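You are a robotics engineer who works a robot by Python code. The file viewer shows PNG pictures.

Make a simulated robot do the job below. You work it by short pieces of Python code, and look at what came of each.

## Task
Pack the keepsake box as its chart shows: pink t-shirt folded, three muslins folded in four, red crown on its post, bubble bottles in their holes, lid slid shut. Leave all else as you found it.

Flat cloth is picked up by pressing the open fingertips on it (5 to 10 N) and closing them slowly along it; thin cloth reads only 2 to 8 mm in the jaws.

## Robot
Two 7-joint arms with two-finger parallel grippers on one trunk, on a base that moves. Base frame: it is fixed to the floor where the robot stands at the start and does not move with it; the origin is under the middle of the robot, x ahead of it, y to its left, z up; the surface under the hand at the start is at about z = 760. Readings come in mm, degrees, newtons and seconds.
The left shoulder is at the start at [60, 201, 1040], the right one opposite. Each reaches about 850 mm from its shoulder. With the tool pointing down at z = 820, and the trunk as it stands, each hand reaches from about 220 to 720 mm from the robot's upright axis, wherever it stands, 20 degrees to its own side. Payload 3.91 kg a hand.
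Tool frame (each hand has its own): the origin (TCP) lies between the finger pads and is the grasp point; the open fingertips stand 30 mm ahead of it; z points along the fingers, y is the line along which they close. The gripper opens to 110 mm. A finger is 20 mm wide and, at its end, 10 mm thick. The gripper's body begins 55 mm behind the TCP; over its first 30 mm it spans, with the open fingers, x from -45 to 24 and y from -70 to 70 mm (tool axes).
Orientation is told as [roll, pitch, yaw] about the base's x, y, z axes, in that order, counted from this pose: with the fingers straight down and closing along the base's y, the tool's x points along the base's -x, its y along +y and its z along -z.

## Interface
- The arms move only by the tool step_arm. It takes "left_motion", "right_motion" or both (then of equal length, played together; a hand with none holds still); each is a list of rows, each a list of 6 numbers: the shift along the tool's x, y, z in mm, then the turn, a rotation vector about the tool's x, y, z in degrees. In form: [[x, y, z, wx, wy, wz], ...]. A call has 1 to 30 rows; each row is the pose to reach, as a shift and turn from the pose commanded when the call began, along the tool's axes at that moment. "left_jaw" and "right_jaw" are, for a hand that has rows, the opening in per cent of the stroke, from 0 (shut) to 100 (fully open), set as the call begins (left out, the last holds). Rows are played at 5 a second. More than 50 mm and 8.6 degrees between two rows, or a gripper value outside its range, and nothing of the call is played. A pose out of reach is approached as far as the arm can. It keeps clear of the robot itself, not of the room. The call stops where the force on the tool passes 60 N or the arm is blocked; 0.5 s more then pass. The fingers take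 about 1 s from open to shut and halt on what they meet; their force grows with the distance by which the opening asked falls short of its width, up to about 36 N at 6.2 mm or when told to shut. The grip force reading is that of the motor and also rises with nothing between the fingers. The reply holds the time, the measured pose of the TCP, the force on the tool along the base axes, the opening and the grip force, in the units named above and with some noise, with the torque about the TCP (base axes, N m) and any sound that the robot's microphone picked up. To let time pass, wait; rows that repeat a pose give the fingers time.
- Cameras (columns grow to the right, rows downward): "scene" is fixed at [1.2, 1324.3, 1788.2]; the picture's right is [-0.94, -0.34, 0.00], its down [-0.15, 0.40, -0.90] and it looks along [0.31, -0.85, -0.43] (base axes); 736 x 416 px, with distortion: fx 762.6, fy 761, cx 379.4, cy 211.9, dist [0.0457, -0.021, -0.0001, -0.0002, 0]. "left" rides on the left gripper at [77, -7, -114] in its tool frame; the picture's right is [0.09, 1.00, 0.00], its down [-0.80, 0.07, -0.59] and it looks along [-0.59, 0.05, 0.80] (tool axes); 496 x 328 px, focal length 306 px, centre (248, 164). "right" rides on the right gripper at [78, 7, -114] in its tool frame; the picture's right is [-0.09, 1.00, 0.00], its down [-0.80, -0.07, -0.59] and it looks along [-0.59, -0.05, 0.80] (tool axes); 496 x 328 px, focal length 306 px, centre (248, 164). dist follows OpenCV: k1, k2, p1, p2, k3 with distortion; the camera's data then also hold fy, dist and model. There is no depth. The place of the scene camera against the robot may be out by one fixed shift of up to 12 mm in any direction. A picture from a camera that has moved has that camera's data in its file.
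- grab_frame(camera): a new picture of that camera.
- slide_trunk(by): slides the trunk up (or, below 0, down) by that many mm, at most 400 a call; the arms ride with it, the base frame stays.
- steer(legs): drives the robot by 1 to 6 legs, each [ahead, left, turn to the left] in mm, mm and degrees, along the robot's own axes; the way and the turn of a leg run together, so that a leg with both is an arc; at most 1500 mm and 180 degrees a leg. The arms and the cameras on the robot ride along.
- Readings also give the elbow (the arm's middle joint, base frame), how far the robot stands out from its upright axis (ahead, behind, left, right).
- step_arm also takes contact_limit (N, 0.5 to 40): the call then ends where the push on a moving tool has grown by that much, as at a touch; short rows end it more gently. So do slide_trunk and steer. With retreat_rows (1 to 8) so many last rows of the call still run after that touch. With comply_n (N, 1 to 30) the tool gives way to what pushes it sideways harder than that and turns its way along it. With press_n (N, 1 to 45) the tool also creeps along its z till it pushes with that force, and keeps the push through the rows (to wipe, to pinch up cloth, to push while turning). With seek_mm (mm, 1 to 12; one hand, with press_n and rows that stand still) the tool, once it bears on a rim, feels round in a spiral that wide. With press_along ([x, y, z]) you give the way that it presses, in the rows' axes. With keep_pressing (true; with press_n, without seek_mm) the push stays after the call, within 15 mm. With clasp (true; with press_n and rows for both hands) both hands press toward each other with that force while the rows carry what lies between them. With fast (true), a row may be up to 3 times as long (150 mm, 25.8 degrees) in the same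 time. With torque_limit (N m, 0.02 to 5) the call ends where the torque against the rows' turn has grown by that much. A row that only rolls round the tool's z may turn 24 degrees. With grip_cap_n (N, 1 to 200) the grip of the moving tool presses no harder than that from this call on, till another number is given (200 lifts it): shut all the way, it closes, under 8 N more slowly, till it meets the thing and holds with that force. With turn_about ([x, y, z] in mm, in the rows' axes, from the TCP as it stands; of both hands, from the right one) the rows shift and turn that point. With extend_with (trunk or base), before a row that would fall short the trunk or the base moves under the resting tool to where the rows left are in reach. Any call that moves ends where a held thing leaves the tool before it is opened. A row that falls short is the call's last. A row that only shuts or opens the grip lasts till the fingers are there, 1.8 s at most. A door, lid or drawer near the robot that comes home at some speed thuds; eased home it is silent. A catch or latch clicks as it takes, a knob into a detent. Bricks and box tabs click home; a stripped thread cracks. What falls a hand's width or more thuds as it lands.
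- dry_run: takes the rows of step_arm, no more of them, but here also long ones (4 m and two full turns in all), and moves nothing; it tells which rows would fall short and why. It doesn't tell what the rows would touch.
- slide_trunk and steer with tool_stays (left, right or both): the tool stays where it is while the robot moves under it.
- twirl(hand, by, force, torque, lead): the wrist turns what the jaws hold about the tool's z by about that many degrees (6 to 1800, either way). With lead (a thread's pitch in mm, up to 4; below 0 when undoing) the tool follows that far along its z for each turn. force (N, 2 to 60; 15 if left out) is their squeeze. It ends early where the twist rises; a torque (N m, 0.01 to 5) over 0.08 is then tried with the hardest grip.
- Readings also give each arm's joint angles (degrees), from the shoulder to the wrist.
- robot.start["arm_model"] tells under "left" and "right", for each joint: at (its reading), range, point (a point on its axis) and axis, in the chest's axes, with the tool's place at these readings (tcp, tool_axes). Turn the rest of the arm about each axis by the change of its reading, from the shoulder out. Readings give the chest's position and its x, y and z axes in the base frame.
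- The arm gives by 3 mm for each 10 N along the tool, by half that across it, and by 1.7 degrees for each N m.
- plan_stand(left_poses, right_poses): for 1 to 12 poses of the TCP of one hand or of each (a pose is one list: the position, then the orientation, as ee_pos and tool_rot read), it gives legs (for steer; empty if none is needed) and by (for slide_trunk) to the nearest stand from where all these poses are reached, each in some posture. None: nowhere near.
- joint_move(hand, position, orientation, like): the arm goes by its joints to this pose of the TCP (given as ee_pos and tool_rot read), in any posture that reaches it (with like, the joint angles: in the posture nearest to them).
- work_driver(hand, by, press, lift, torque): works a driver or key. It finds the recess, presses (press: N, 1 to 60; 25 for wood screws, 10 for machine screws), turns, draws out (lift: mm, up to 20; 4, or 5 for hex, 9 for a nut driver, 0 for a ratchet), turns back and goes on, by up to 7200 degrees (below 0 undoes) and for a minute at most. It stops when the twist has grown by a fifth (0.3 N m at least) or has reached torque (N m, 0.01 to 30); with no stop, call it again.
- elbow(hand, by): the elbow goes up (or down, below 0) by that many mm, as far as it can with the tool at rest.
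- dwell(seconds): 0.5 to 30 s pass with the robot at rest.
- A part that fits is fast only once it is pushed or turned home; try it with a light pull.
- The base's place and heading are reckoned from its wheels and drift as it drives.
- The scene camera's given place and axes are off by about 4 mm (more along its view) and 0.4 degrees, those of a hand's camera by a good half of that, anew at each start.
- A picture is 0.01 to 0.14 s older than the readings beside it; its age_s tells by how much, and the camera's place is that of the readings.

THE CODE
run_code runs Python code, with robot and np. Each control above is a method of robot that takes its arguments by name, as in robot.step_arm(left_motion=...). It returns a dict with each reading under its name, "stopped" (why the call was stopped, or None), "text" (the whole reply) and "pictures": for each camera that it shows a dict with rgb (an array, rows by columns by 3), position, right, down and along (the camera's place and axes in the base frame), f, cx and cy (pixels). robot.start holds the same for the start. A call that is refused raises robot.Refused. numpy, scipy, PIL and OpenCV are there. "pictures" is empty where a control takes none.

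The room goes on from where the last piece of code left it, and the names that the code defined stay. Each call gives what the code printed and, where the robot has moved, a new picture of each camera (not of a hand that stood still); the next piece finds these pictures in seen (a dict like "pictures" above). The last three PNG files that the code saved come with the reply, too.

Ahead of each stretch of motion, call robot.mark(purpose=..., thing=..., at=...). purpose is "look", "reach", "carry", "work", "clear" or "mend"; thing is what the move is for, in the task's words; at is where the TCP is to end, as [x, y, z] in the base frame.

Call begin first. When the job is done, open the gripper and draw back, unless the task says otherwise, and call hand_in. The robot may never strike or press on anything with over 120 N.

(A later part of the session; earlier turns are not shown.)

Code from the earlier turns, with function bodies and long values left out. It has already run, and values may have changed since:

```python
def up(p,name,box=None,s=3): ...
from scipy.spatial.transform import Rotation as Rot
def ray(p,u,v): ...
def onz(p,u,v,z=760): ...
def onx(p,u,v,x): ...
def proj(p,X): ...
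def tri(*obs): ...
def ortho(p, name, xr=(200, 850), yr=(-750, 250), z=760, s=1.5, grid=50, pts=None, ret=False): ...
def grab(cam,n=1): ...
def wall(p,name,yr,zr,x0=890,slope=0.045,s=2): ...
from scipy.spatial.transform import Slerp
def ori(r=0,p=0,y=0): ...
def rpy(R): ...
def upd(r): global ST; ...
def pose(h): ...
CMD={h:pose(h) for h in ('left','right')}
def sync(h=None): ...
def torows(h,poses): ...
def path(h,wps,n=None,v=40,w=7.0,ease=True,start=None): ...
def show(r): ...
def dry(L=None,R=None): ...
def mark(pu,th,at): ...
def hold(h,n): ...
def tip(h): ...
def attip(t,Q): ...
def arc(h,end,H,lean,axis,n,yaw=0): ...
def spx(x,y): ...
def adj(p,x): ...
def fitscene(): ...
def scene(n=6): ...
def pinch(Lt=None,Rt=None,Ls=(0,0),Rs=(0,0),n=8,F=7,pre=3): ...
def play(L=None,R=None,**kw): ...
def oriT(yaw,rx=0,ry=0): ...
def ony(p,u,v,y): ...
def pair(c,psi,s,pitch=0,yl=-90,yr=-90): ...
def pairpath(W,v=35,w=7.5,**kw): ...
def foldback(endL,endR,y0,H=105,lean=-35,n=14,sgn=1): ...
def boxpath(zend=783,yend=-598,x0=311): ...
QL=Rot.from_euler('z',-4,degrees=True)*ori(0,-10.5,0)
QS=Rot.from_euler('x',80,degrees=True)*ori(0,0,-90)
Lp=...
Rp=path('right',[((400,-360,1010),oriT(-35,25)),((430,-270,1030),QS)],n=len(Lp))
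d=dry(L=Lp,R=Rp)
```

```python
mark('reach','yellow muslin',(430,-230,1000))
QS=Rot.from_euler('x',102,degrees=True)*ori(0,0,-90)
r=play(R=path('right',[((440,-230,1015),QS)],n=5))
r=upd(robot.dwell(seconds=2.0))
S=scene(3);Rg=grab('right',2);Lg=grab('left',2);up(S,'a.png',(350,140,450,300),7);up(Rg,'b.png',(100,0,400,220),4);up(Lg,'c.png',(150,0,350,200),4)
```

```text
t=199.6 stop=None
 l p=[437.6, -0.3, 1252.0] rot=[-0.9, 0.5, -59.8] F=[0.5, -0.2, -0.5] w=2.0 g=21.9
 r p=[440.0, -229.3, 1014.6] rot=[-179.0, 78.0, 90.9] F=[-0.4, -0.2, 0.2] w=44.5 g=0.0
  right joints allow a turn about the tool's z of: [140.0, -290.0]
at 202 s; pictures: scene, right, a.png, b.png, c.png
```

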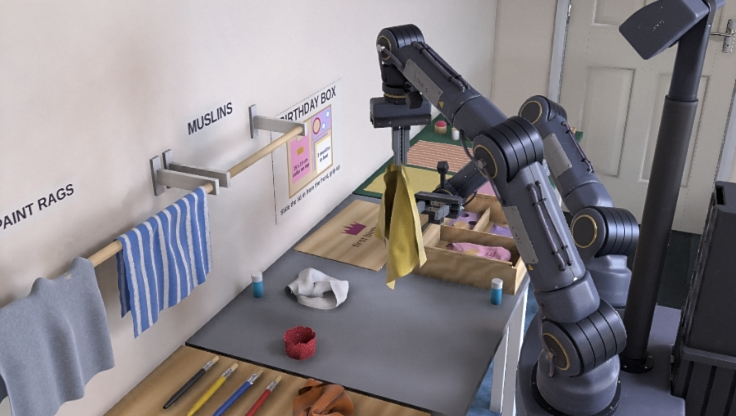

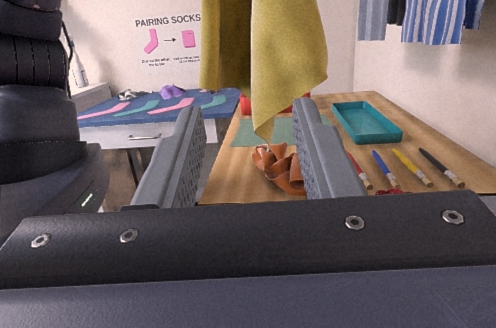

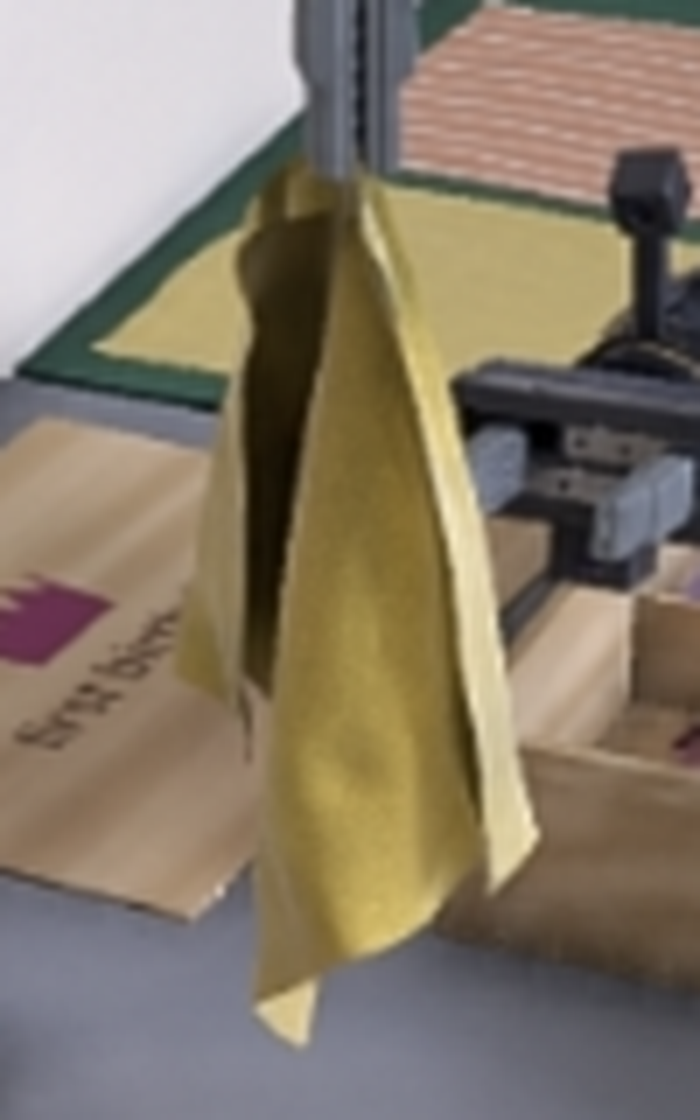

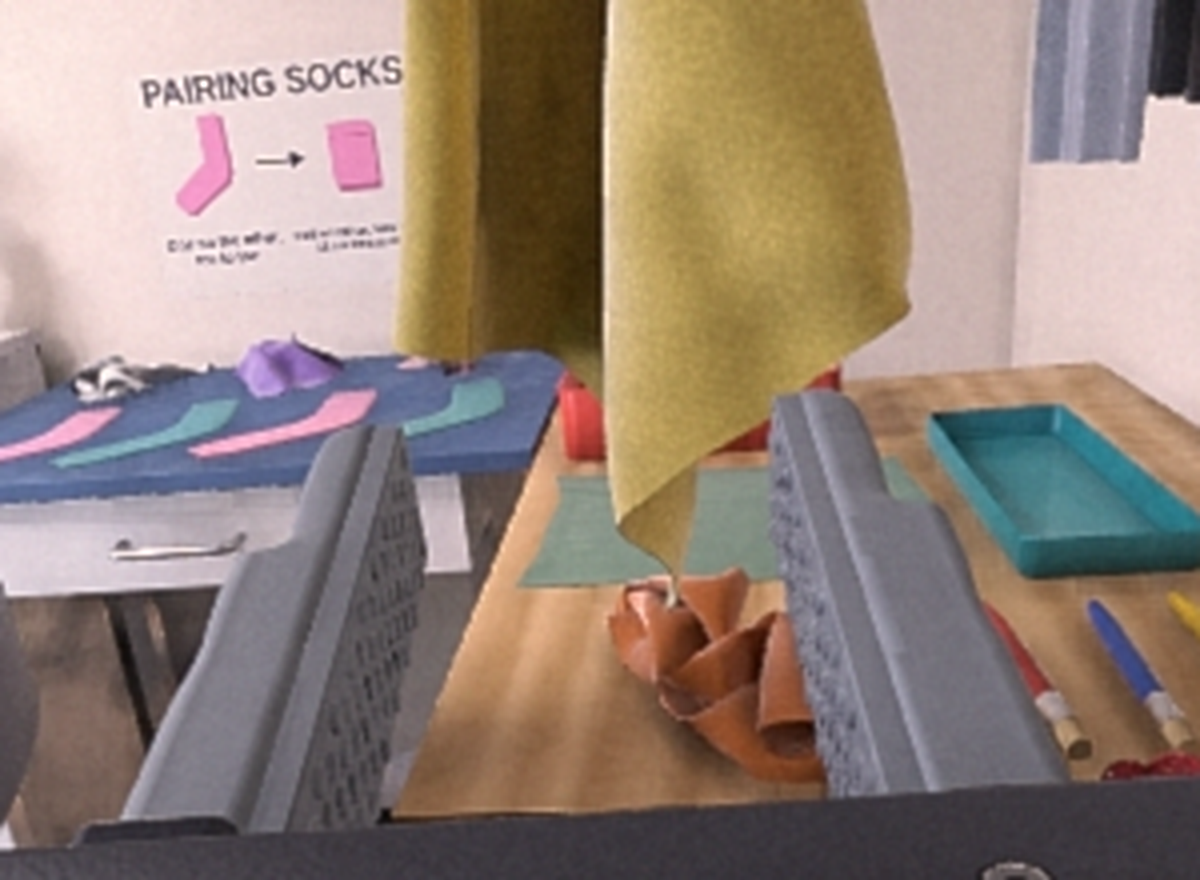

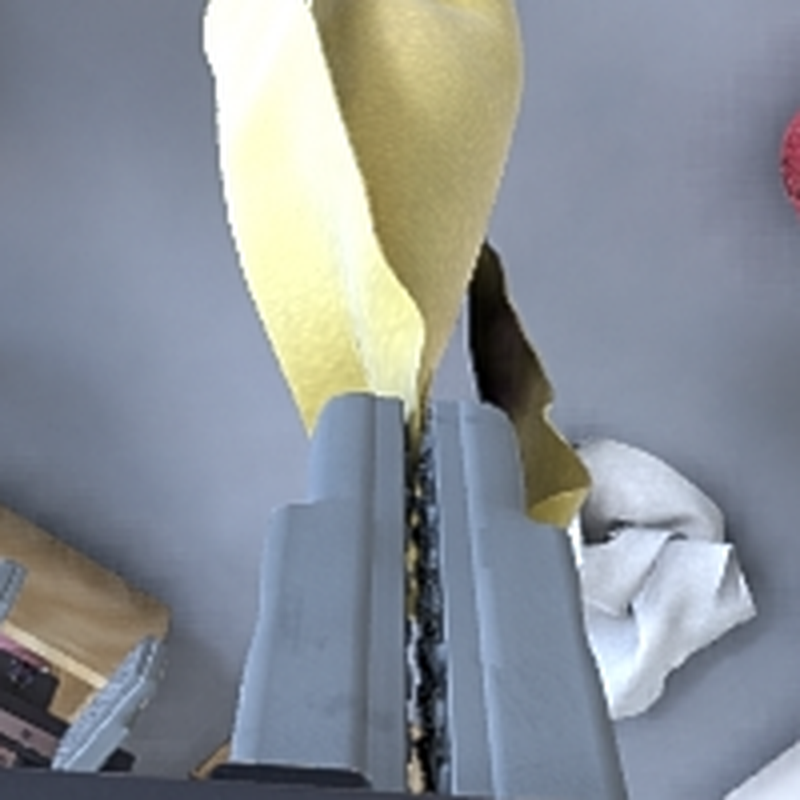

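```python
tl=pose('left')[0]+pose('left')[1].apply([0,0,30]);print(tl)
X,e=tri((Lg,271.8,60),(S,385.3,248.6));print('far corner',X,e,np.linalg.norm(X-tl),proj(Rg,X))
X,e=tri((Rg,100+675/4,605/4),(S,350+303/7,140+1050/7));print('bottom',X,e,np.linalg.norm(X-tl))
for y in (-40,-20,0,20,40,60):
    X=ony(S,420,268,y);print(y,X,np.linalg.norm(X-tl).round(),(proj(Rg,X)-[100,0])*4,(proj(Lg,X)-[150,0])*4)
for y in (-80,-60,-40,-20,0):
    X=ony(S,350+175/7,140+672/7,y);print('kink',y,X,np.linalg.norm(X-tl).round(),(proj(Rg,X)-[100,0])*4,(proj(Lg,X)-[150,0])*4)
```

```text
[ 437.    -0.3 1222. ]
far corner [ 471.3  -11.8 1018.4] [2.6, 2.6] 206.78934740443134 [279.9  71. ]
bottom [451.   -8.  922.7] [2.5, 2.5] 299.7012872274077
-40 [399.2 -40.  969.2] 259.0 [470.6 509.8] [228.2 124.3]
-20 [393.4 -20.  981.1] 246.0 [452.3 449.5] [241.3  61.3]
0 [387.6   0.  993. ] 234.0 [435.4 393.7] [256.   -9.7]
20 [ 381.9   20.  1005. ] 225.0 [419.7 342. ] [272.8 -90.6]
40 [ 376.1   40.  1016.9] 218.0 [405.1 294. ] [ 292.1 -183.3]
60 [ 370.3   60.  1028.8] 213.0 [391.5 249.2] [ 314.4 -290.8]
kink -80 [ 516.5  -80.  1006.7] 243.0 [948.6 361.4] [460.1 477.4]
kink -60 [ 509.3  -60.  1017.8] 225.0 [897.6 300.3] [481.3 435. ]
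kink -40 [ 502.   -40.  1028.8] 208.0 [851.3 245. ] [504.9 387.5]
kink -20 [ 494.7  -20.  1039.9] 192.0 [809.1 194.5] [531.5 334.2]
kink 0 [ 487.4    0.  1051. ] 178.0 [770.5 148.3] [561.6 273.8]
at 202 s; pictures: none, as the robot has not moved
```

```python
sync('left');pL=CMD['left'][0]
Lp=path('left',[(pL,ori(0,0,25)),(pL,ori(0,0,110))],n=15)
d=dry(L=Lp)
mark('carry','yellow muslin',pL)
r=play(L=Lp);r=upd(robot.dwell(seconds=1.5))
S=scene(2);Rg=grab('right',2);Lg=grab('left',2);up(S,'a.png',(350,140,450,300),7);up(Rg,'b.png',(100,0,400,220),4);up(Lg,'c.png',(150,0,350,200),4)
```

```text
every row is in reach
t=205.7 stop=None
 l p=[438.2, -1.1, 1253.0] rot=[-0.3, -0.3, 109.7] F=[0.3, -0.1, -0.3] w=2.0 g=22.2
 r p=[440.0, -229.3, 1014.6] rot=[-179.0, 78.0, 90.9] F=[-0.2, -0.1, 0.1] w=44.5 g=0.1
  left joints allow a turn about the tool's z of: [320.0, -40.0]
at 208 s; pictures: scene, left, a.png, b.png, c.png
```

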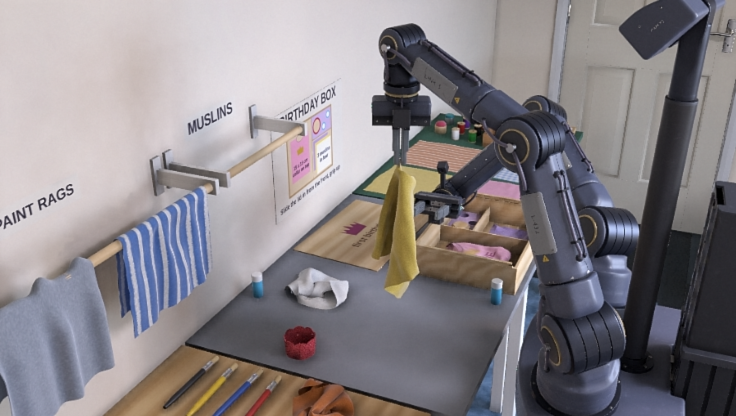

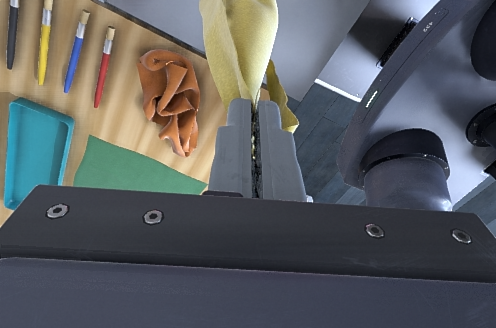

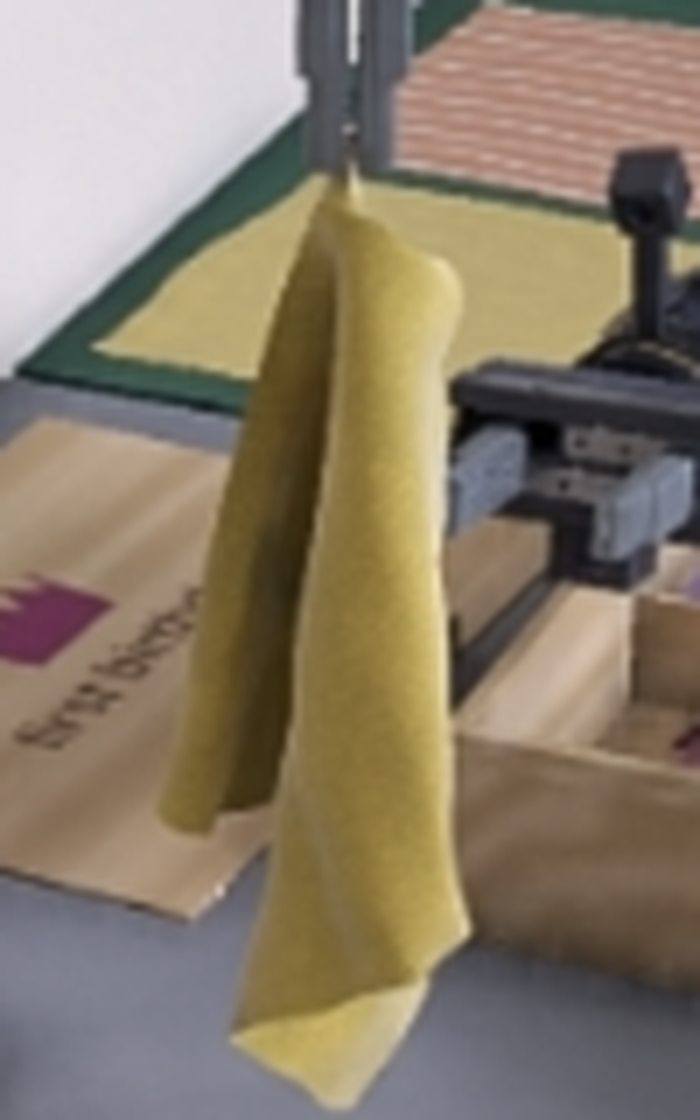

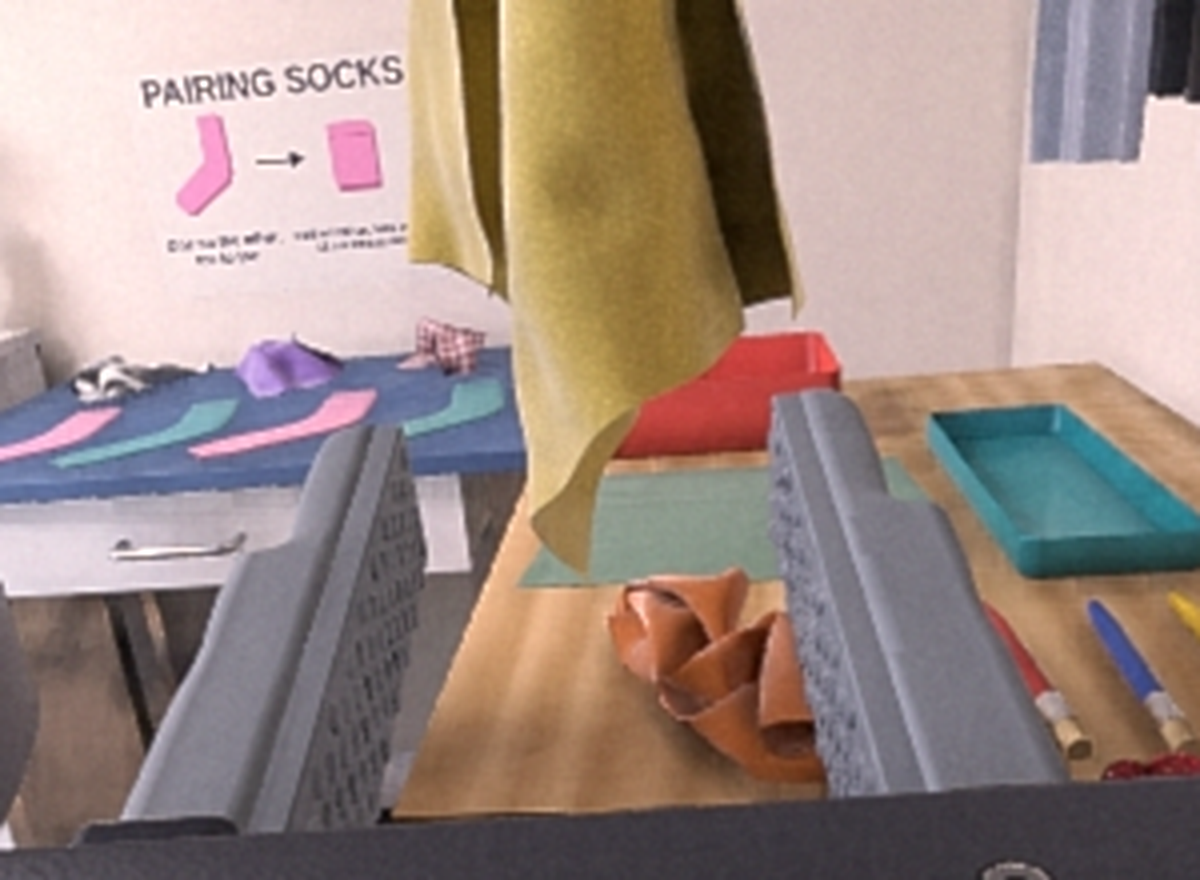

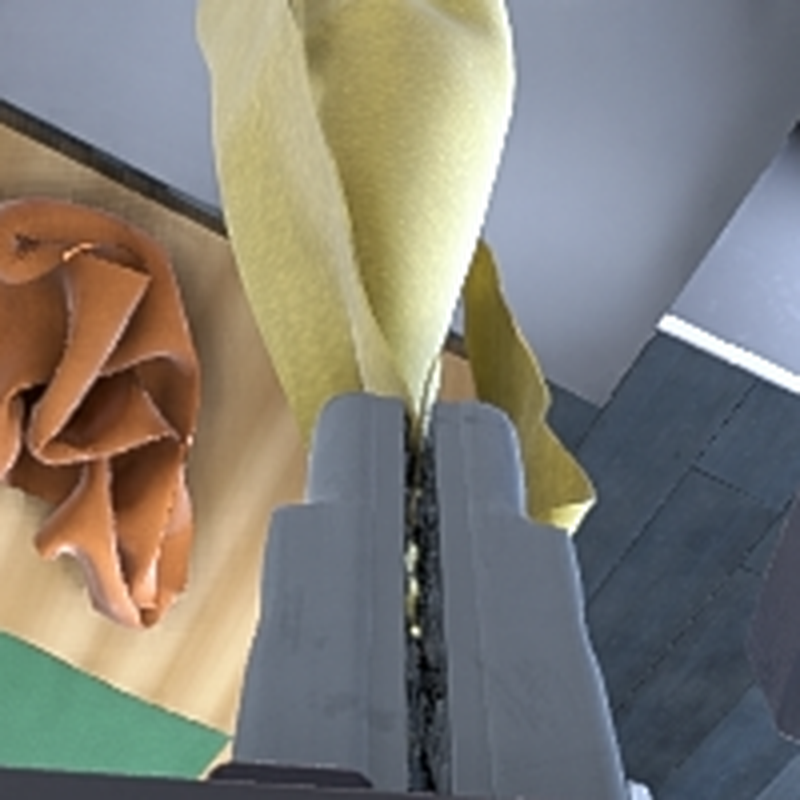

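```python
def turned(p,c,ang):
    q=dict(p);Z=Rot.from_euler('z',ang,degrees=True);c=np.array(c,float)
    q['position']=Z.apply(np.array(p['position'])-c)+c
    for k in('right','down','along'): q[k]=Z.apply(p[k])
    return q
V=turned(S,(437.5,-0.5,0),169.6)
X,e=tri((V,420,268),(Rg,298.8,80));print(X,e,np.linalg.norm(X-tl),(proj(S,X)-[350,140])*7)
X,e=tri((V,350+540/7,140+835/7),(S,350+160/7,140+820/7));print('outer',X,e)
ims=[grab('right')['rgb'][0:130,220:330] for i in range(4)]
up(np.hstack(ims),'a.png',None,3)
```

```text
[ 488.7  -40.9 1011.5] [1.1, 1.1] 220.53958932232214 [216.5 727.1]
outer [ 494.7    7.  1004. ] [4.7, 4.7]
at 208 s; pictures: a.png
```

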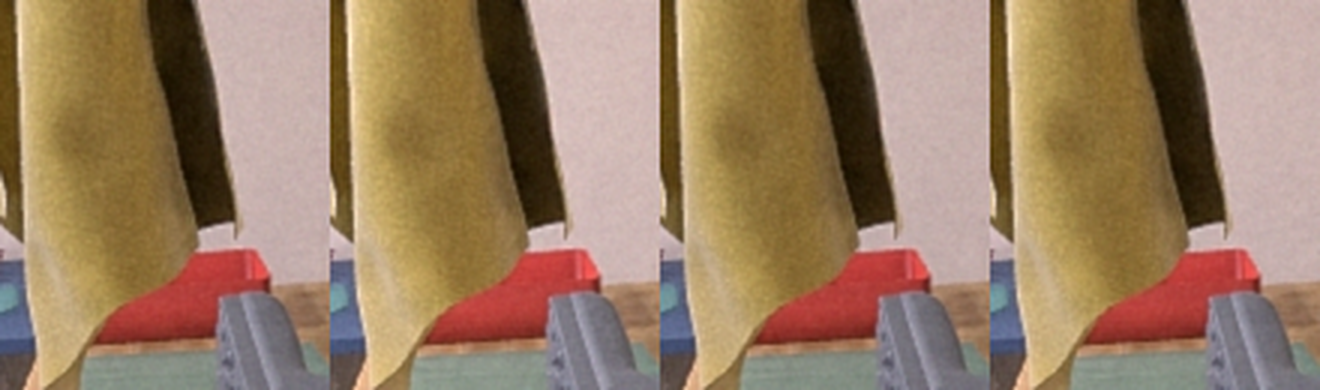

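```python
QS=Rot.from_euler('z',-7,degrees=True)*Rot.from_euler('x',90,degrees=True)*ori(0,0,-90)
Rp=path('right',[attip((480,-110,1021),QS),attip((486,-62,1021),QS)],v=28)
d=dry(R=Rp+[attip((491,-22,1021),QS)])
mark('reach','yellow muslin',Rp[-1][0])
r=play(R=Rp,rj=19)
Rg2=grab('right',2);up(Rg2,'b.png',(150,0,350,180),5)
```

```text
every row is in reach
t=209.6 stop=None
 l p=[437.9, -0.8, 1252.8] rot=[-0.3, -0.3, 109.7] F=[0.1, 0.1, -0.5] w=2.0 g=22.5
 r p=[481.6, -90.7, 1020.2] rot=[-110.9, 90.0, 151.9] F=[-0.3, -0.1, 0.0] w=20.7 g=0.1
  right joints allow a turn about the tool's z of: [130.0, -300.0]
at 210 s; pictures: scene, right, b.png
```

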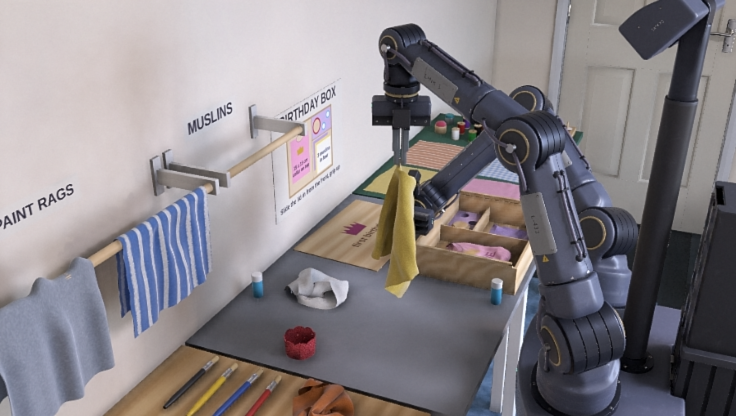

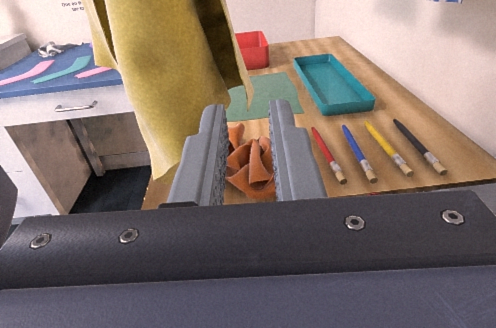

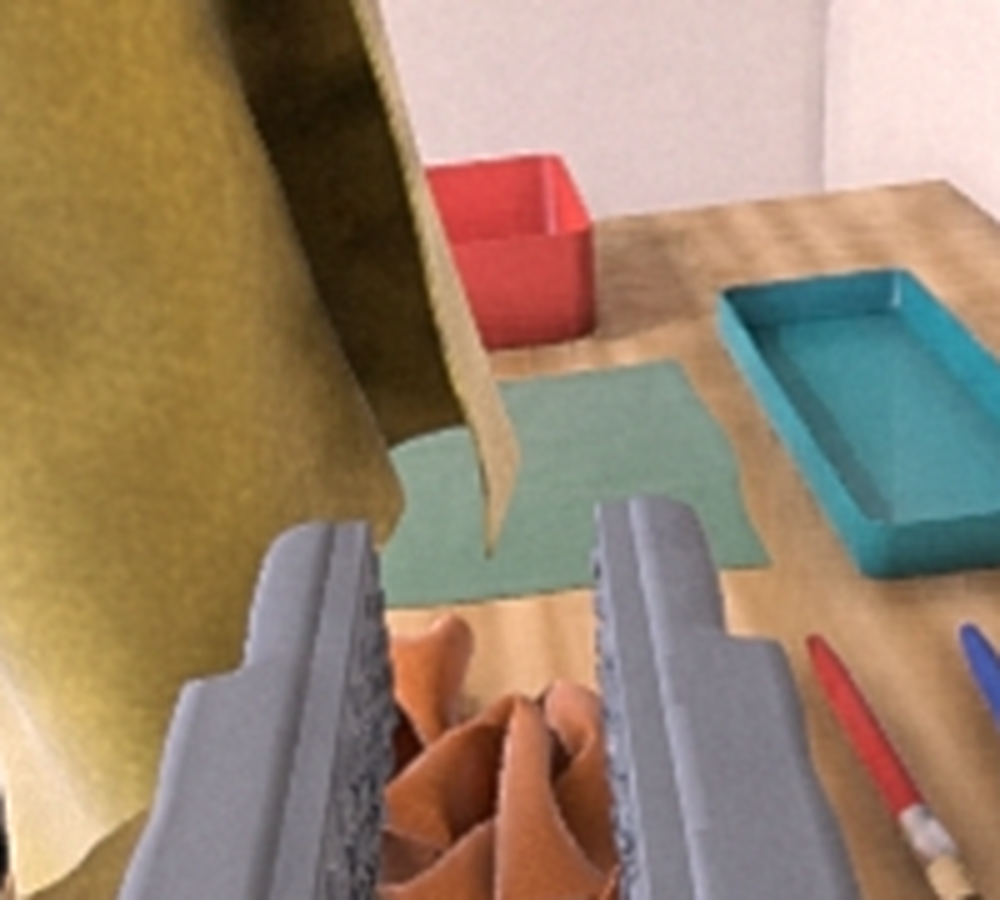

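```python
X,e=tri((V,420,268),(Rg,298.8,80),(Rg2,150+489/5,557/5));print(X,e)
Rp=path('right',[attip((X[0]+3,X[1]+18,X[2]+9),QS)],v=18)
r=play(R=Rp)
up(grab('right',2),'a.png',(150,0,350,180),4)
r=play(R=hold('right',1),rj=0,grip_cap_n=25)
up(grab('right',2),'b.png',(150,0,350,180),4)
```

```text
[ 488.2  -37.6 1011.3] [2.4, 0.2, 2.2]
t=210.9 stop=None
 l p=[437.9, -0.8, 1252.8] rot=[-0.3, -0.3, 109.7] F=[0.1, 0.2, -0.3] w=2.0 g=21.8
 r p=[486.7, -48.9, 1019.5] rot=[-114.1, 90.0, 148.7] F=[-0.3, -0.1, 0.1] w=20.7 g=0.0
  right joints allow a turn about the tool's z of: [130.0, -310.0]
t=211.9 stop=None
 l p=[438.0, -0.7, 1252.7] rot=[-0.3, -0.2, 109.7] F=[0.0, 0.0, -0.3] w=2.0 g=22.0
 r p=[487.0, -48.4, 1019.6] rot=[-131.7, 90.0, 131.1] F=[-0.2, -0.1, 0.3] w=1.7 g=35.9
  left_mean force: [0.13, 0.1, -0.34]
  right_mean force: [-0.34, -0.09, 0.11]
  right joints allow a turn about the tool's z of: [130.0, -310.0]
at 212 s; pictures: scene, right, a.png, b.png
```

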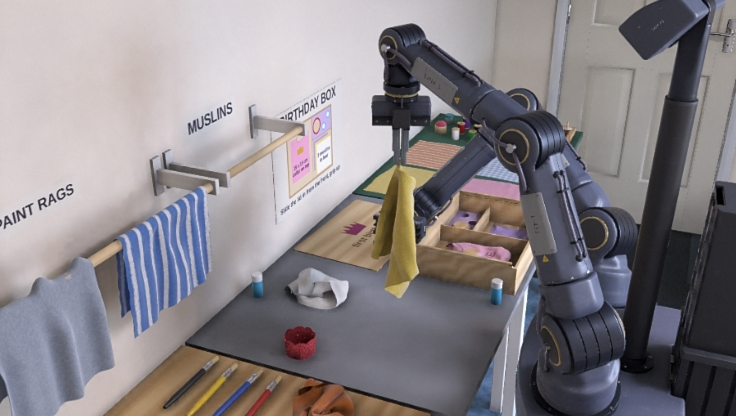

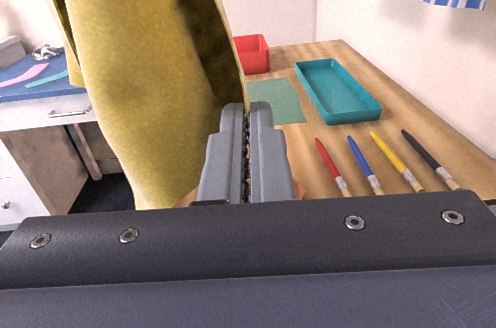

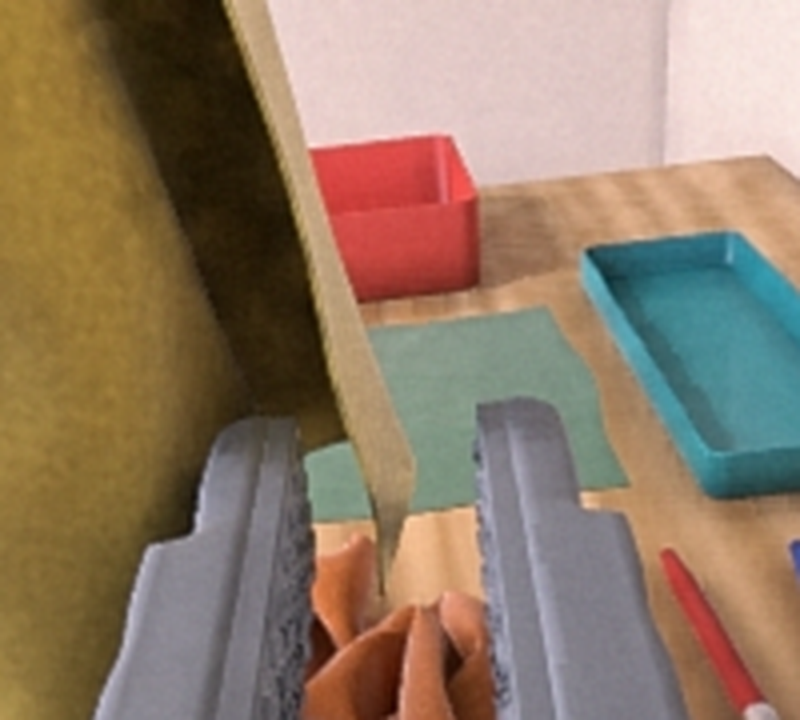

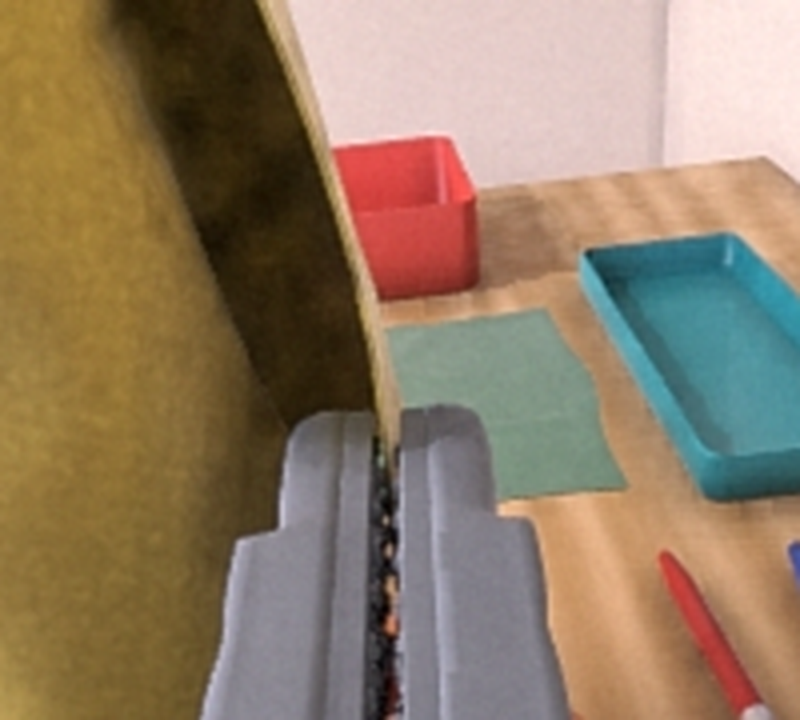

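```python
def spread(endL,endR,QL,QR,n=20,dip=6):
    a,b=tip('left'),tip('right');c0=(a+b)/2;v0=b-a;endL=np.array(endL,float);endR=np.array(endR,float);c1=(endL+endR)/2;v1=endR-endL
    l0,l1=np.linalg.norm(v0),np.linalg.norm(v1);u0,u1=v0/l0,v1/l1;rv=np.cross(u0,u1);rv=rv/np.linalg.norm(rv)*np.arccos(u0@u1)
    sl=Slerp([0,1],Rot.concatenate([CMD['left'][1],QL]));sr=Slerp([0,1],Rot.concatenate([CMD['right'][1],QR]))
    sp=np.ones(n);sp[0]=sp[-1]=.5;L=[];R=[]
    for s in np.clip(np.cumsum(sp)/sp.sum(),0,1):
        c=c0+(c1-c0)*s;v=Rot.from_rotvec(rv*s).apply(u0)*(l0+(l1-l0)*s-dip*np.sin(np.pi*s))
        L.append(attip(c-v/2,sl(s)));R.append(attip(c+v/2,sr(s)))
    return L,R
print(np.linalg.norm(tip('left')-tip('right')))
Lp,Rp=spread((312,-85,1036),(519,-75,1050),ori(0,0,90),ori(0,0,0),n=18)
d=dry(L=Lp,R=Rp)
if 'every row' in d['text']:
    mark('carry','yellow muslin',Rp[-1][0])
    r=play(L=Lp,R=Rp)
    S=scene(2);up(S,'a.png',(330,180,520,380),5);up(grab('right',2),'b.png',(0,0,496,220),2);up(grab('left',2),'c.png',(0,0,496,220),2)
```

```text
209.61929829520494
every row is in reach
t=216.0 stop=None
 l p=[312.3, -83.5, 1067.2] rot=[-0.1, -0.2, 89.6] F=[0.5, -0.1, -0.2] w=2.0 g=22.0
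 r p=[519.2, -74.6, 1079.2] rot=[-0.2, 0.1, 0.0] F=[-0.7, 0.2, -0.4] w=1.7 g=21.8
  left joints allow a turn about the tool's z of: [360.0, -50.0]
  right joints allow a turn about the tool's z of: [70.0, -220.0]
at 217 s; pictures: scene, right, left, a.png, b.png, c.png
```

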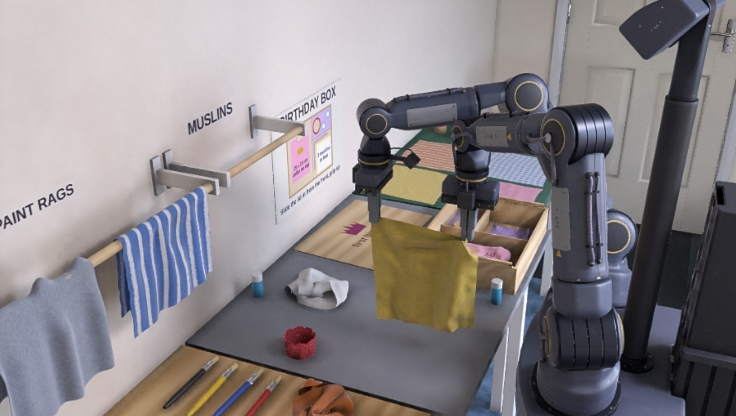

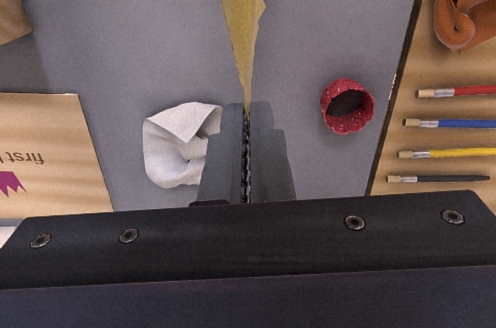

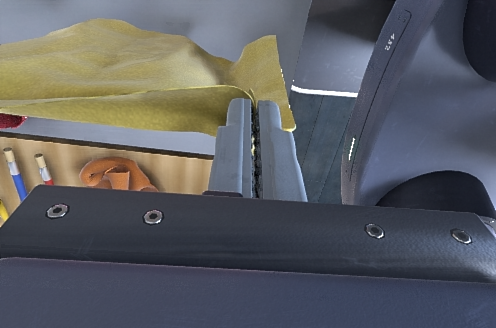

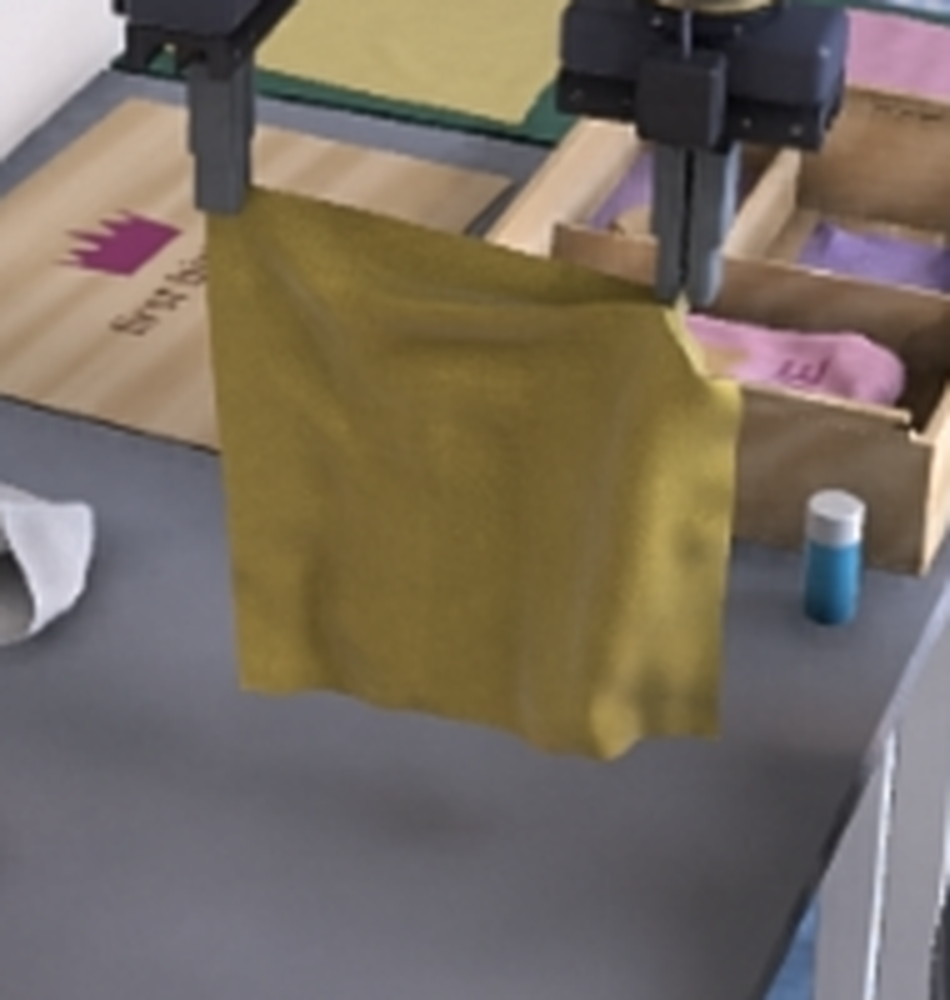

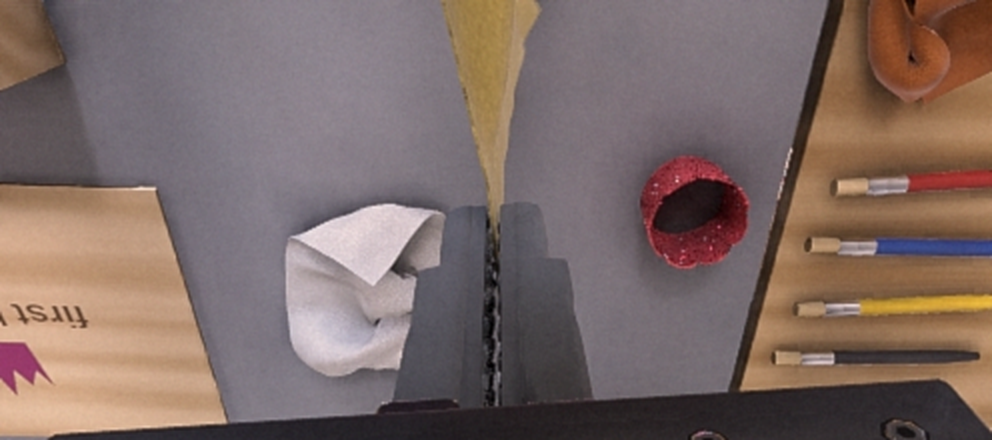

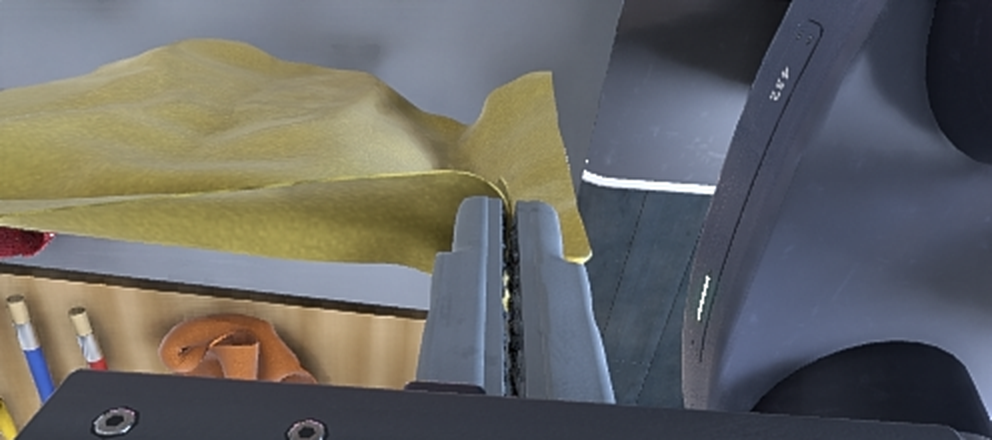

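```python
RW2=grab('right',4)
for uv in [(240,688),(718,736),(605,760),(430,712)]: print(uv,ony(S,330+uv[0]/5,180+uv[1]/5,-78))
def twopath(W,v=22):
    """W: list of (tipL,tipR); orientations kept"""
    L=[attip(a,CMD['left'][1]) for a,b in W];R=[attip(b,CMD['right'][1]) for a,b in W]
    n=max(len(path('left',L,v=v)),len(path('right',R,v=v)))
    return path('left',L,n=n),path('right',R,n=n)
Lp,Rp=twopath([((318,-150,1008),(525,-145,1020)),((318,-128,978),(525,-123,990)),((320,0,900),(527,5,910)),((321,85,866),(528,92,876))])
d=dry(L=Lp,R=Rp)
if 'every row' in d['text']:
    mark('work','yellow muslin',Rp[-1][0])
    r=play(L=Lp,R=Rp)
    S=scene();ortho(S,'c.png',(220,620),(-250,150),z=761,s=2.2,grid=20)
    ortho(grab('right',3),'a.png',(220,620),(-250,150),z=761,s=2.2,grid=20);up(S,'b.png',(320,240,520,400),5)
```

```text
(240, 688) [508.8 -78.  794.1]
(718, 736) [282.5 -78.  819.3]
(605, 760) [333.3 -78.  794.6]
(430, 712) [416.3 -78.  801.7]
every row is in reach
t=221.5 stop=None
 l p=[322.1, 86.7, 897.9] rot=[0.0, -0.1, 89.6] F=[0.4, -0.2, -0.2] w=2.0 g=21.9
 r p=[526.9, 92.2, 904.8] rot=[0.0, 0.2, 0.0] F=[-0.3, 0.3, -0.3] w=1.7 g=21.4
  left joints allow a turn about the tool's z of: [350.0, -120.0]
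  right joints allow a turn about the tool's z of: [150.0, -230.0]
at 222 s; pictures: scene, right, left, c.png, a.png, b.png
```

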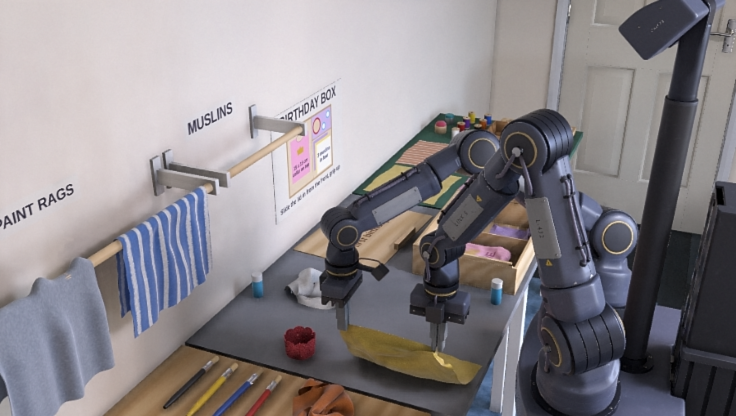

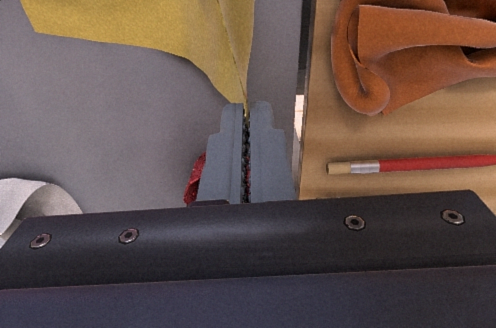

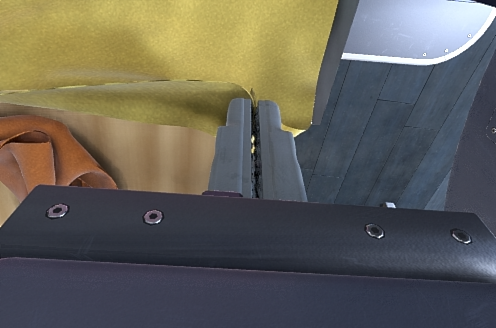

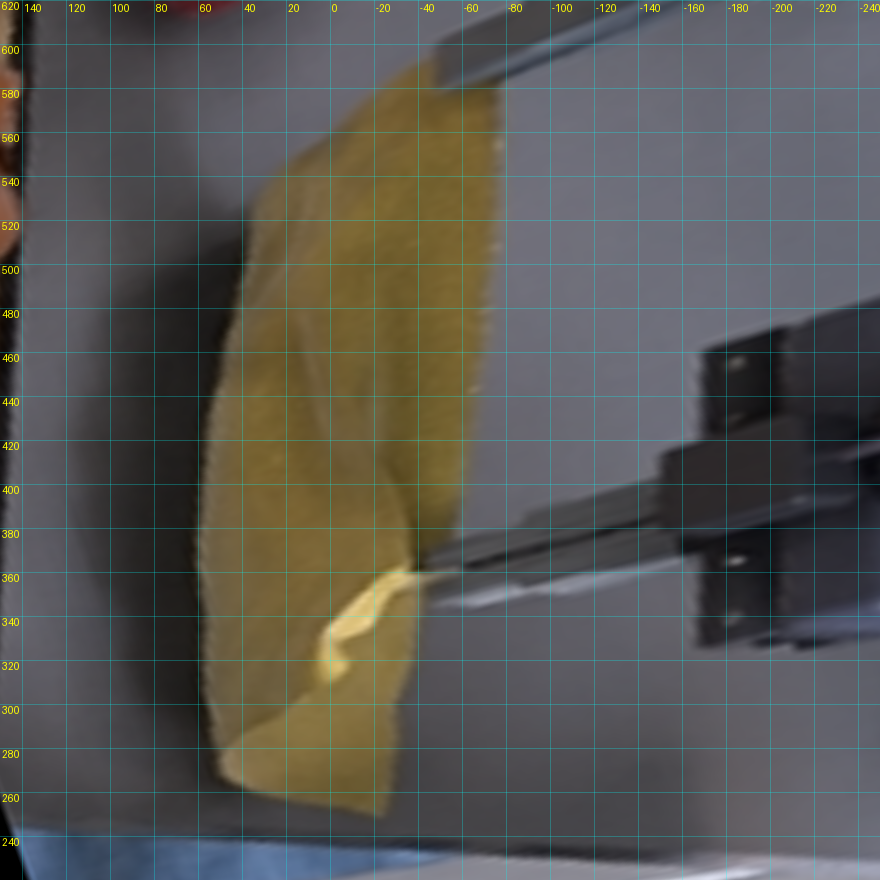

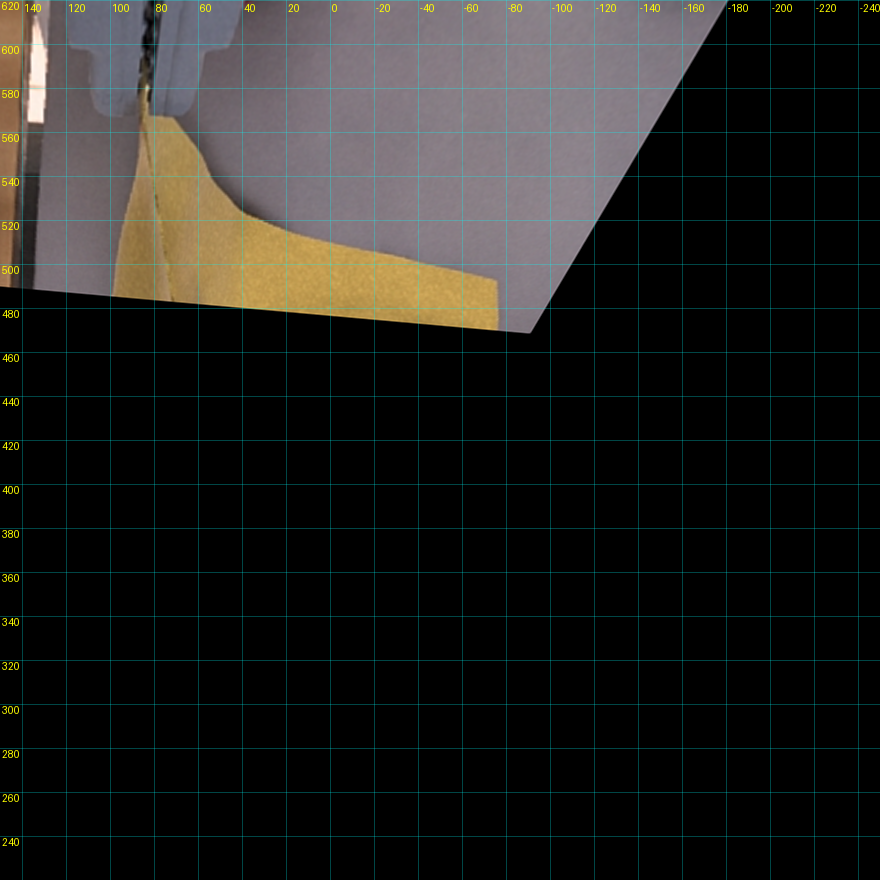

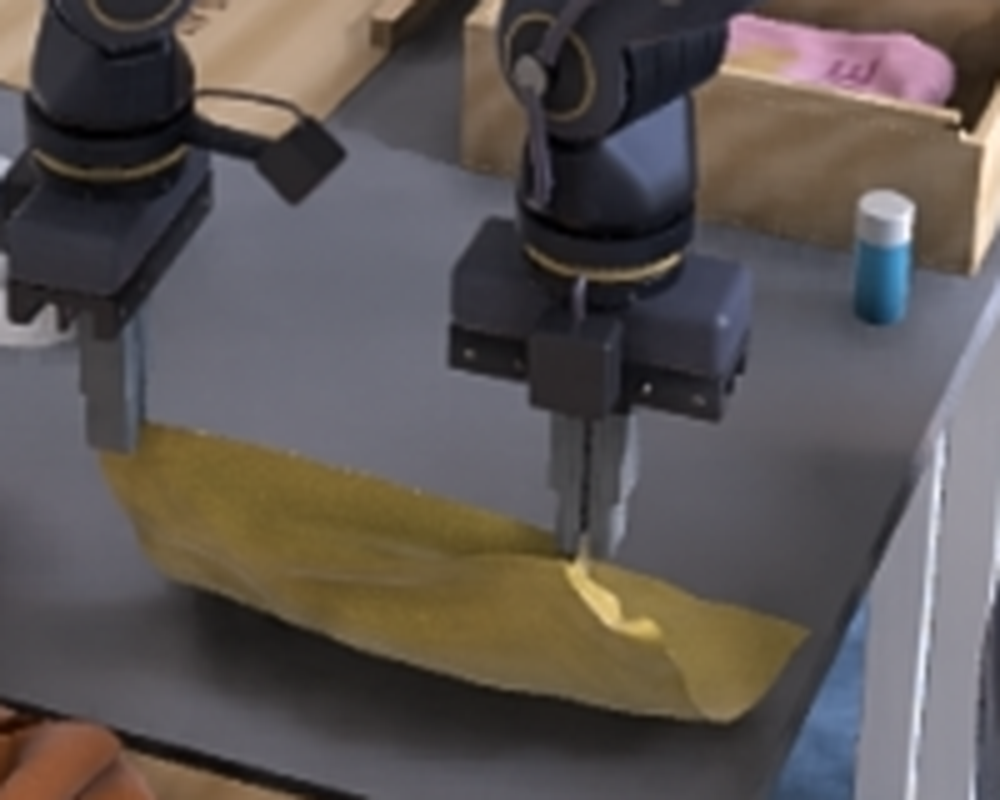

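```python
def foldto(h,end,ev,rad,H,Qend,n=14):
    """arc from present tip to end; ev: unit vector from free edge toward fold"""
    t0=tip(h);end=np.array(end,float);ev=np.array([*ev,0.]);eu=np.array([ev[1],-ev[0],0]);c=end+rad*ev;c[2]=761
    du=(t0-end)@eu;sl=Slerp([0,1],Rot.concatenate([CMD[h][1],Qend]));W=[]
    for a,f in ((92,.15),(70,.4),(48,.62),(25,.85)):
        t=c-rad*np.cos(np.radians(a))*ev+du*(1-f)**2*eu;t[2]=761+(end[2]-761)*f+H*np.sin(np.radians(a))
        W.append(attip(t,sl(f)))
    return path(h,W+[attip(end,Qend)],n=n)
ev=(0.21,0.978);eu=np.array([0.978,-0.21,0])
Lp=foldto('left',(292,-9,767),ev,98,98,ori(0,0,78));Rp=foldto('right',(491.5,-45,773),ev,95,106,Rot.from_rotvec(eu*33,degrees=True)*ori(0,0,-12))
d=dry(L=Lp,R=Rp)
if 'every row' in d['text']:
    mark('work','yellow muslin',Rp[-1][0])
    r=play(L=Lp,R=Rp)
    S=scene();ortho(S,'c.png',(220,620),(-250,150),z=762,s=2.2,grid=20)
    ortho(grab('right',3),'a.png',(400,600),(-150,120),z=762,s=4,grid=10);ortho(grab('left',3),'b.png',(220,420),(-120,150),z=762,s=4,grid=10)
```

```text
every row is in reach
t=224.8 stop=None
 l p=[292.4, -9.4, 796.5] rot=[-0.2, -0.1, 77.9] F=[0.2, -0.1, 0.4] w=2.0 g=22.0
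 r p=[486.8, -60.6, 797.8] rot=[32.9, 0.0, -12.2] F=[-0.3, 0.0, -0.4] w=1.7 g=21.3
  left joints allow a turn about the tool's z of: [350.0, -110.0]
  right joints allow a turn about the tool's z of: [210.0, -230.0]
at 225 s; pictures: scene, right, left, c.png, a.png, b.png
```

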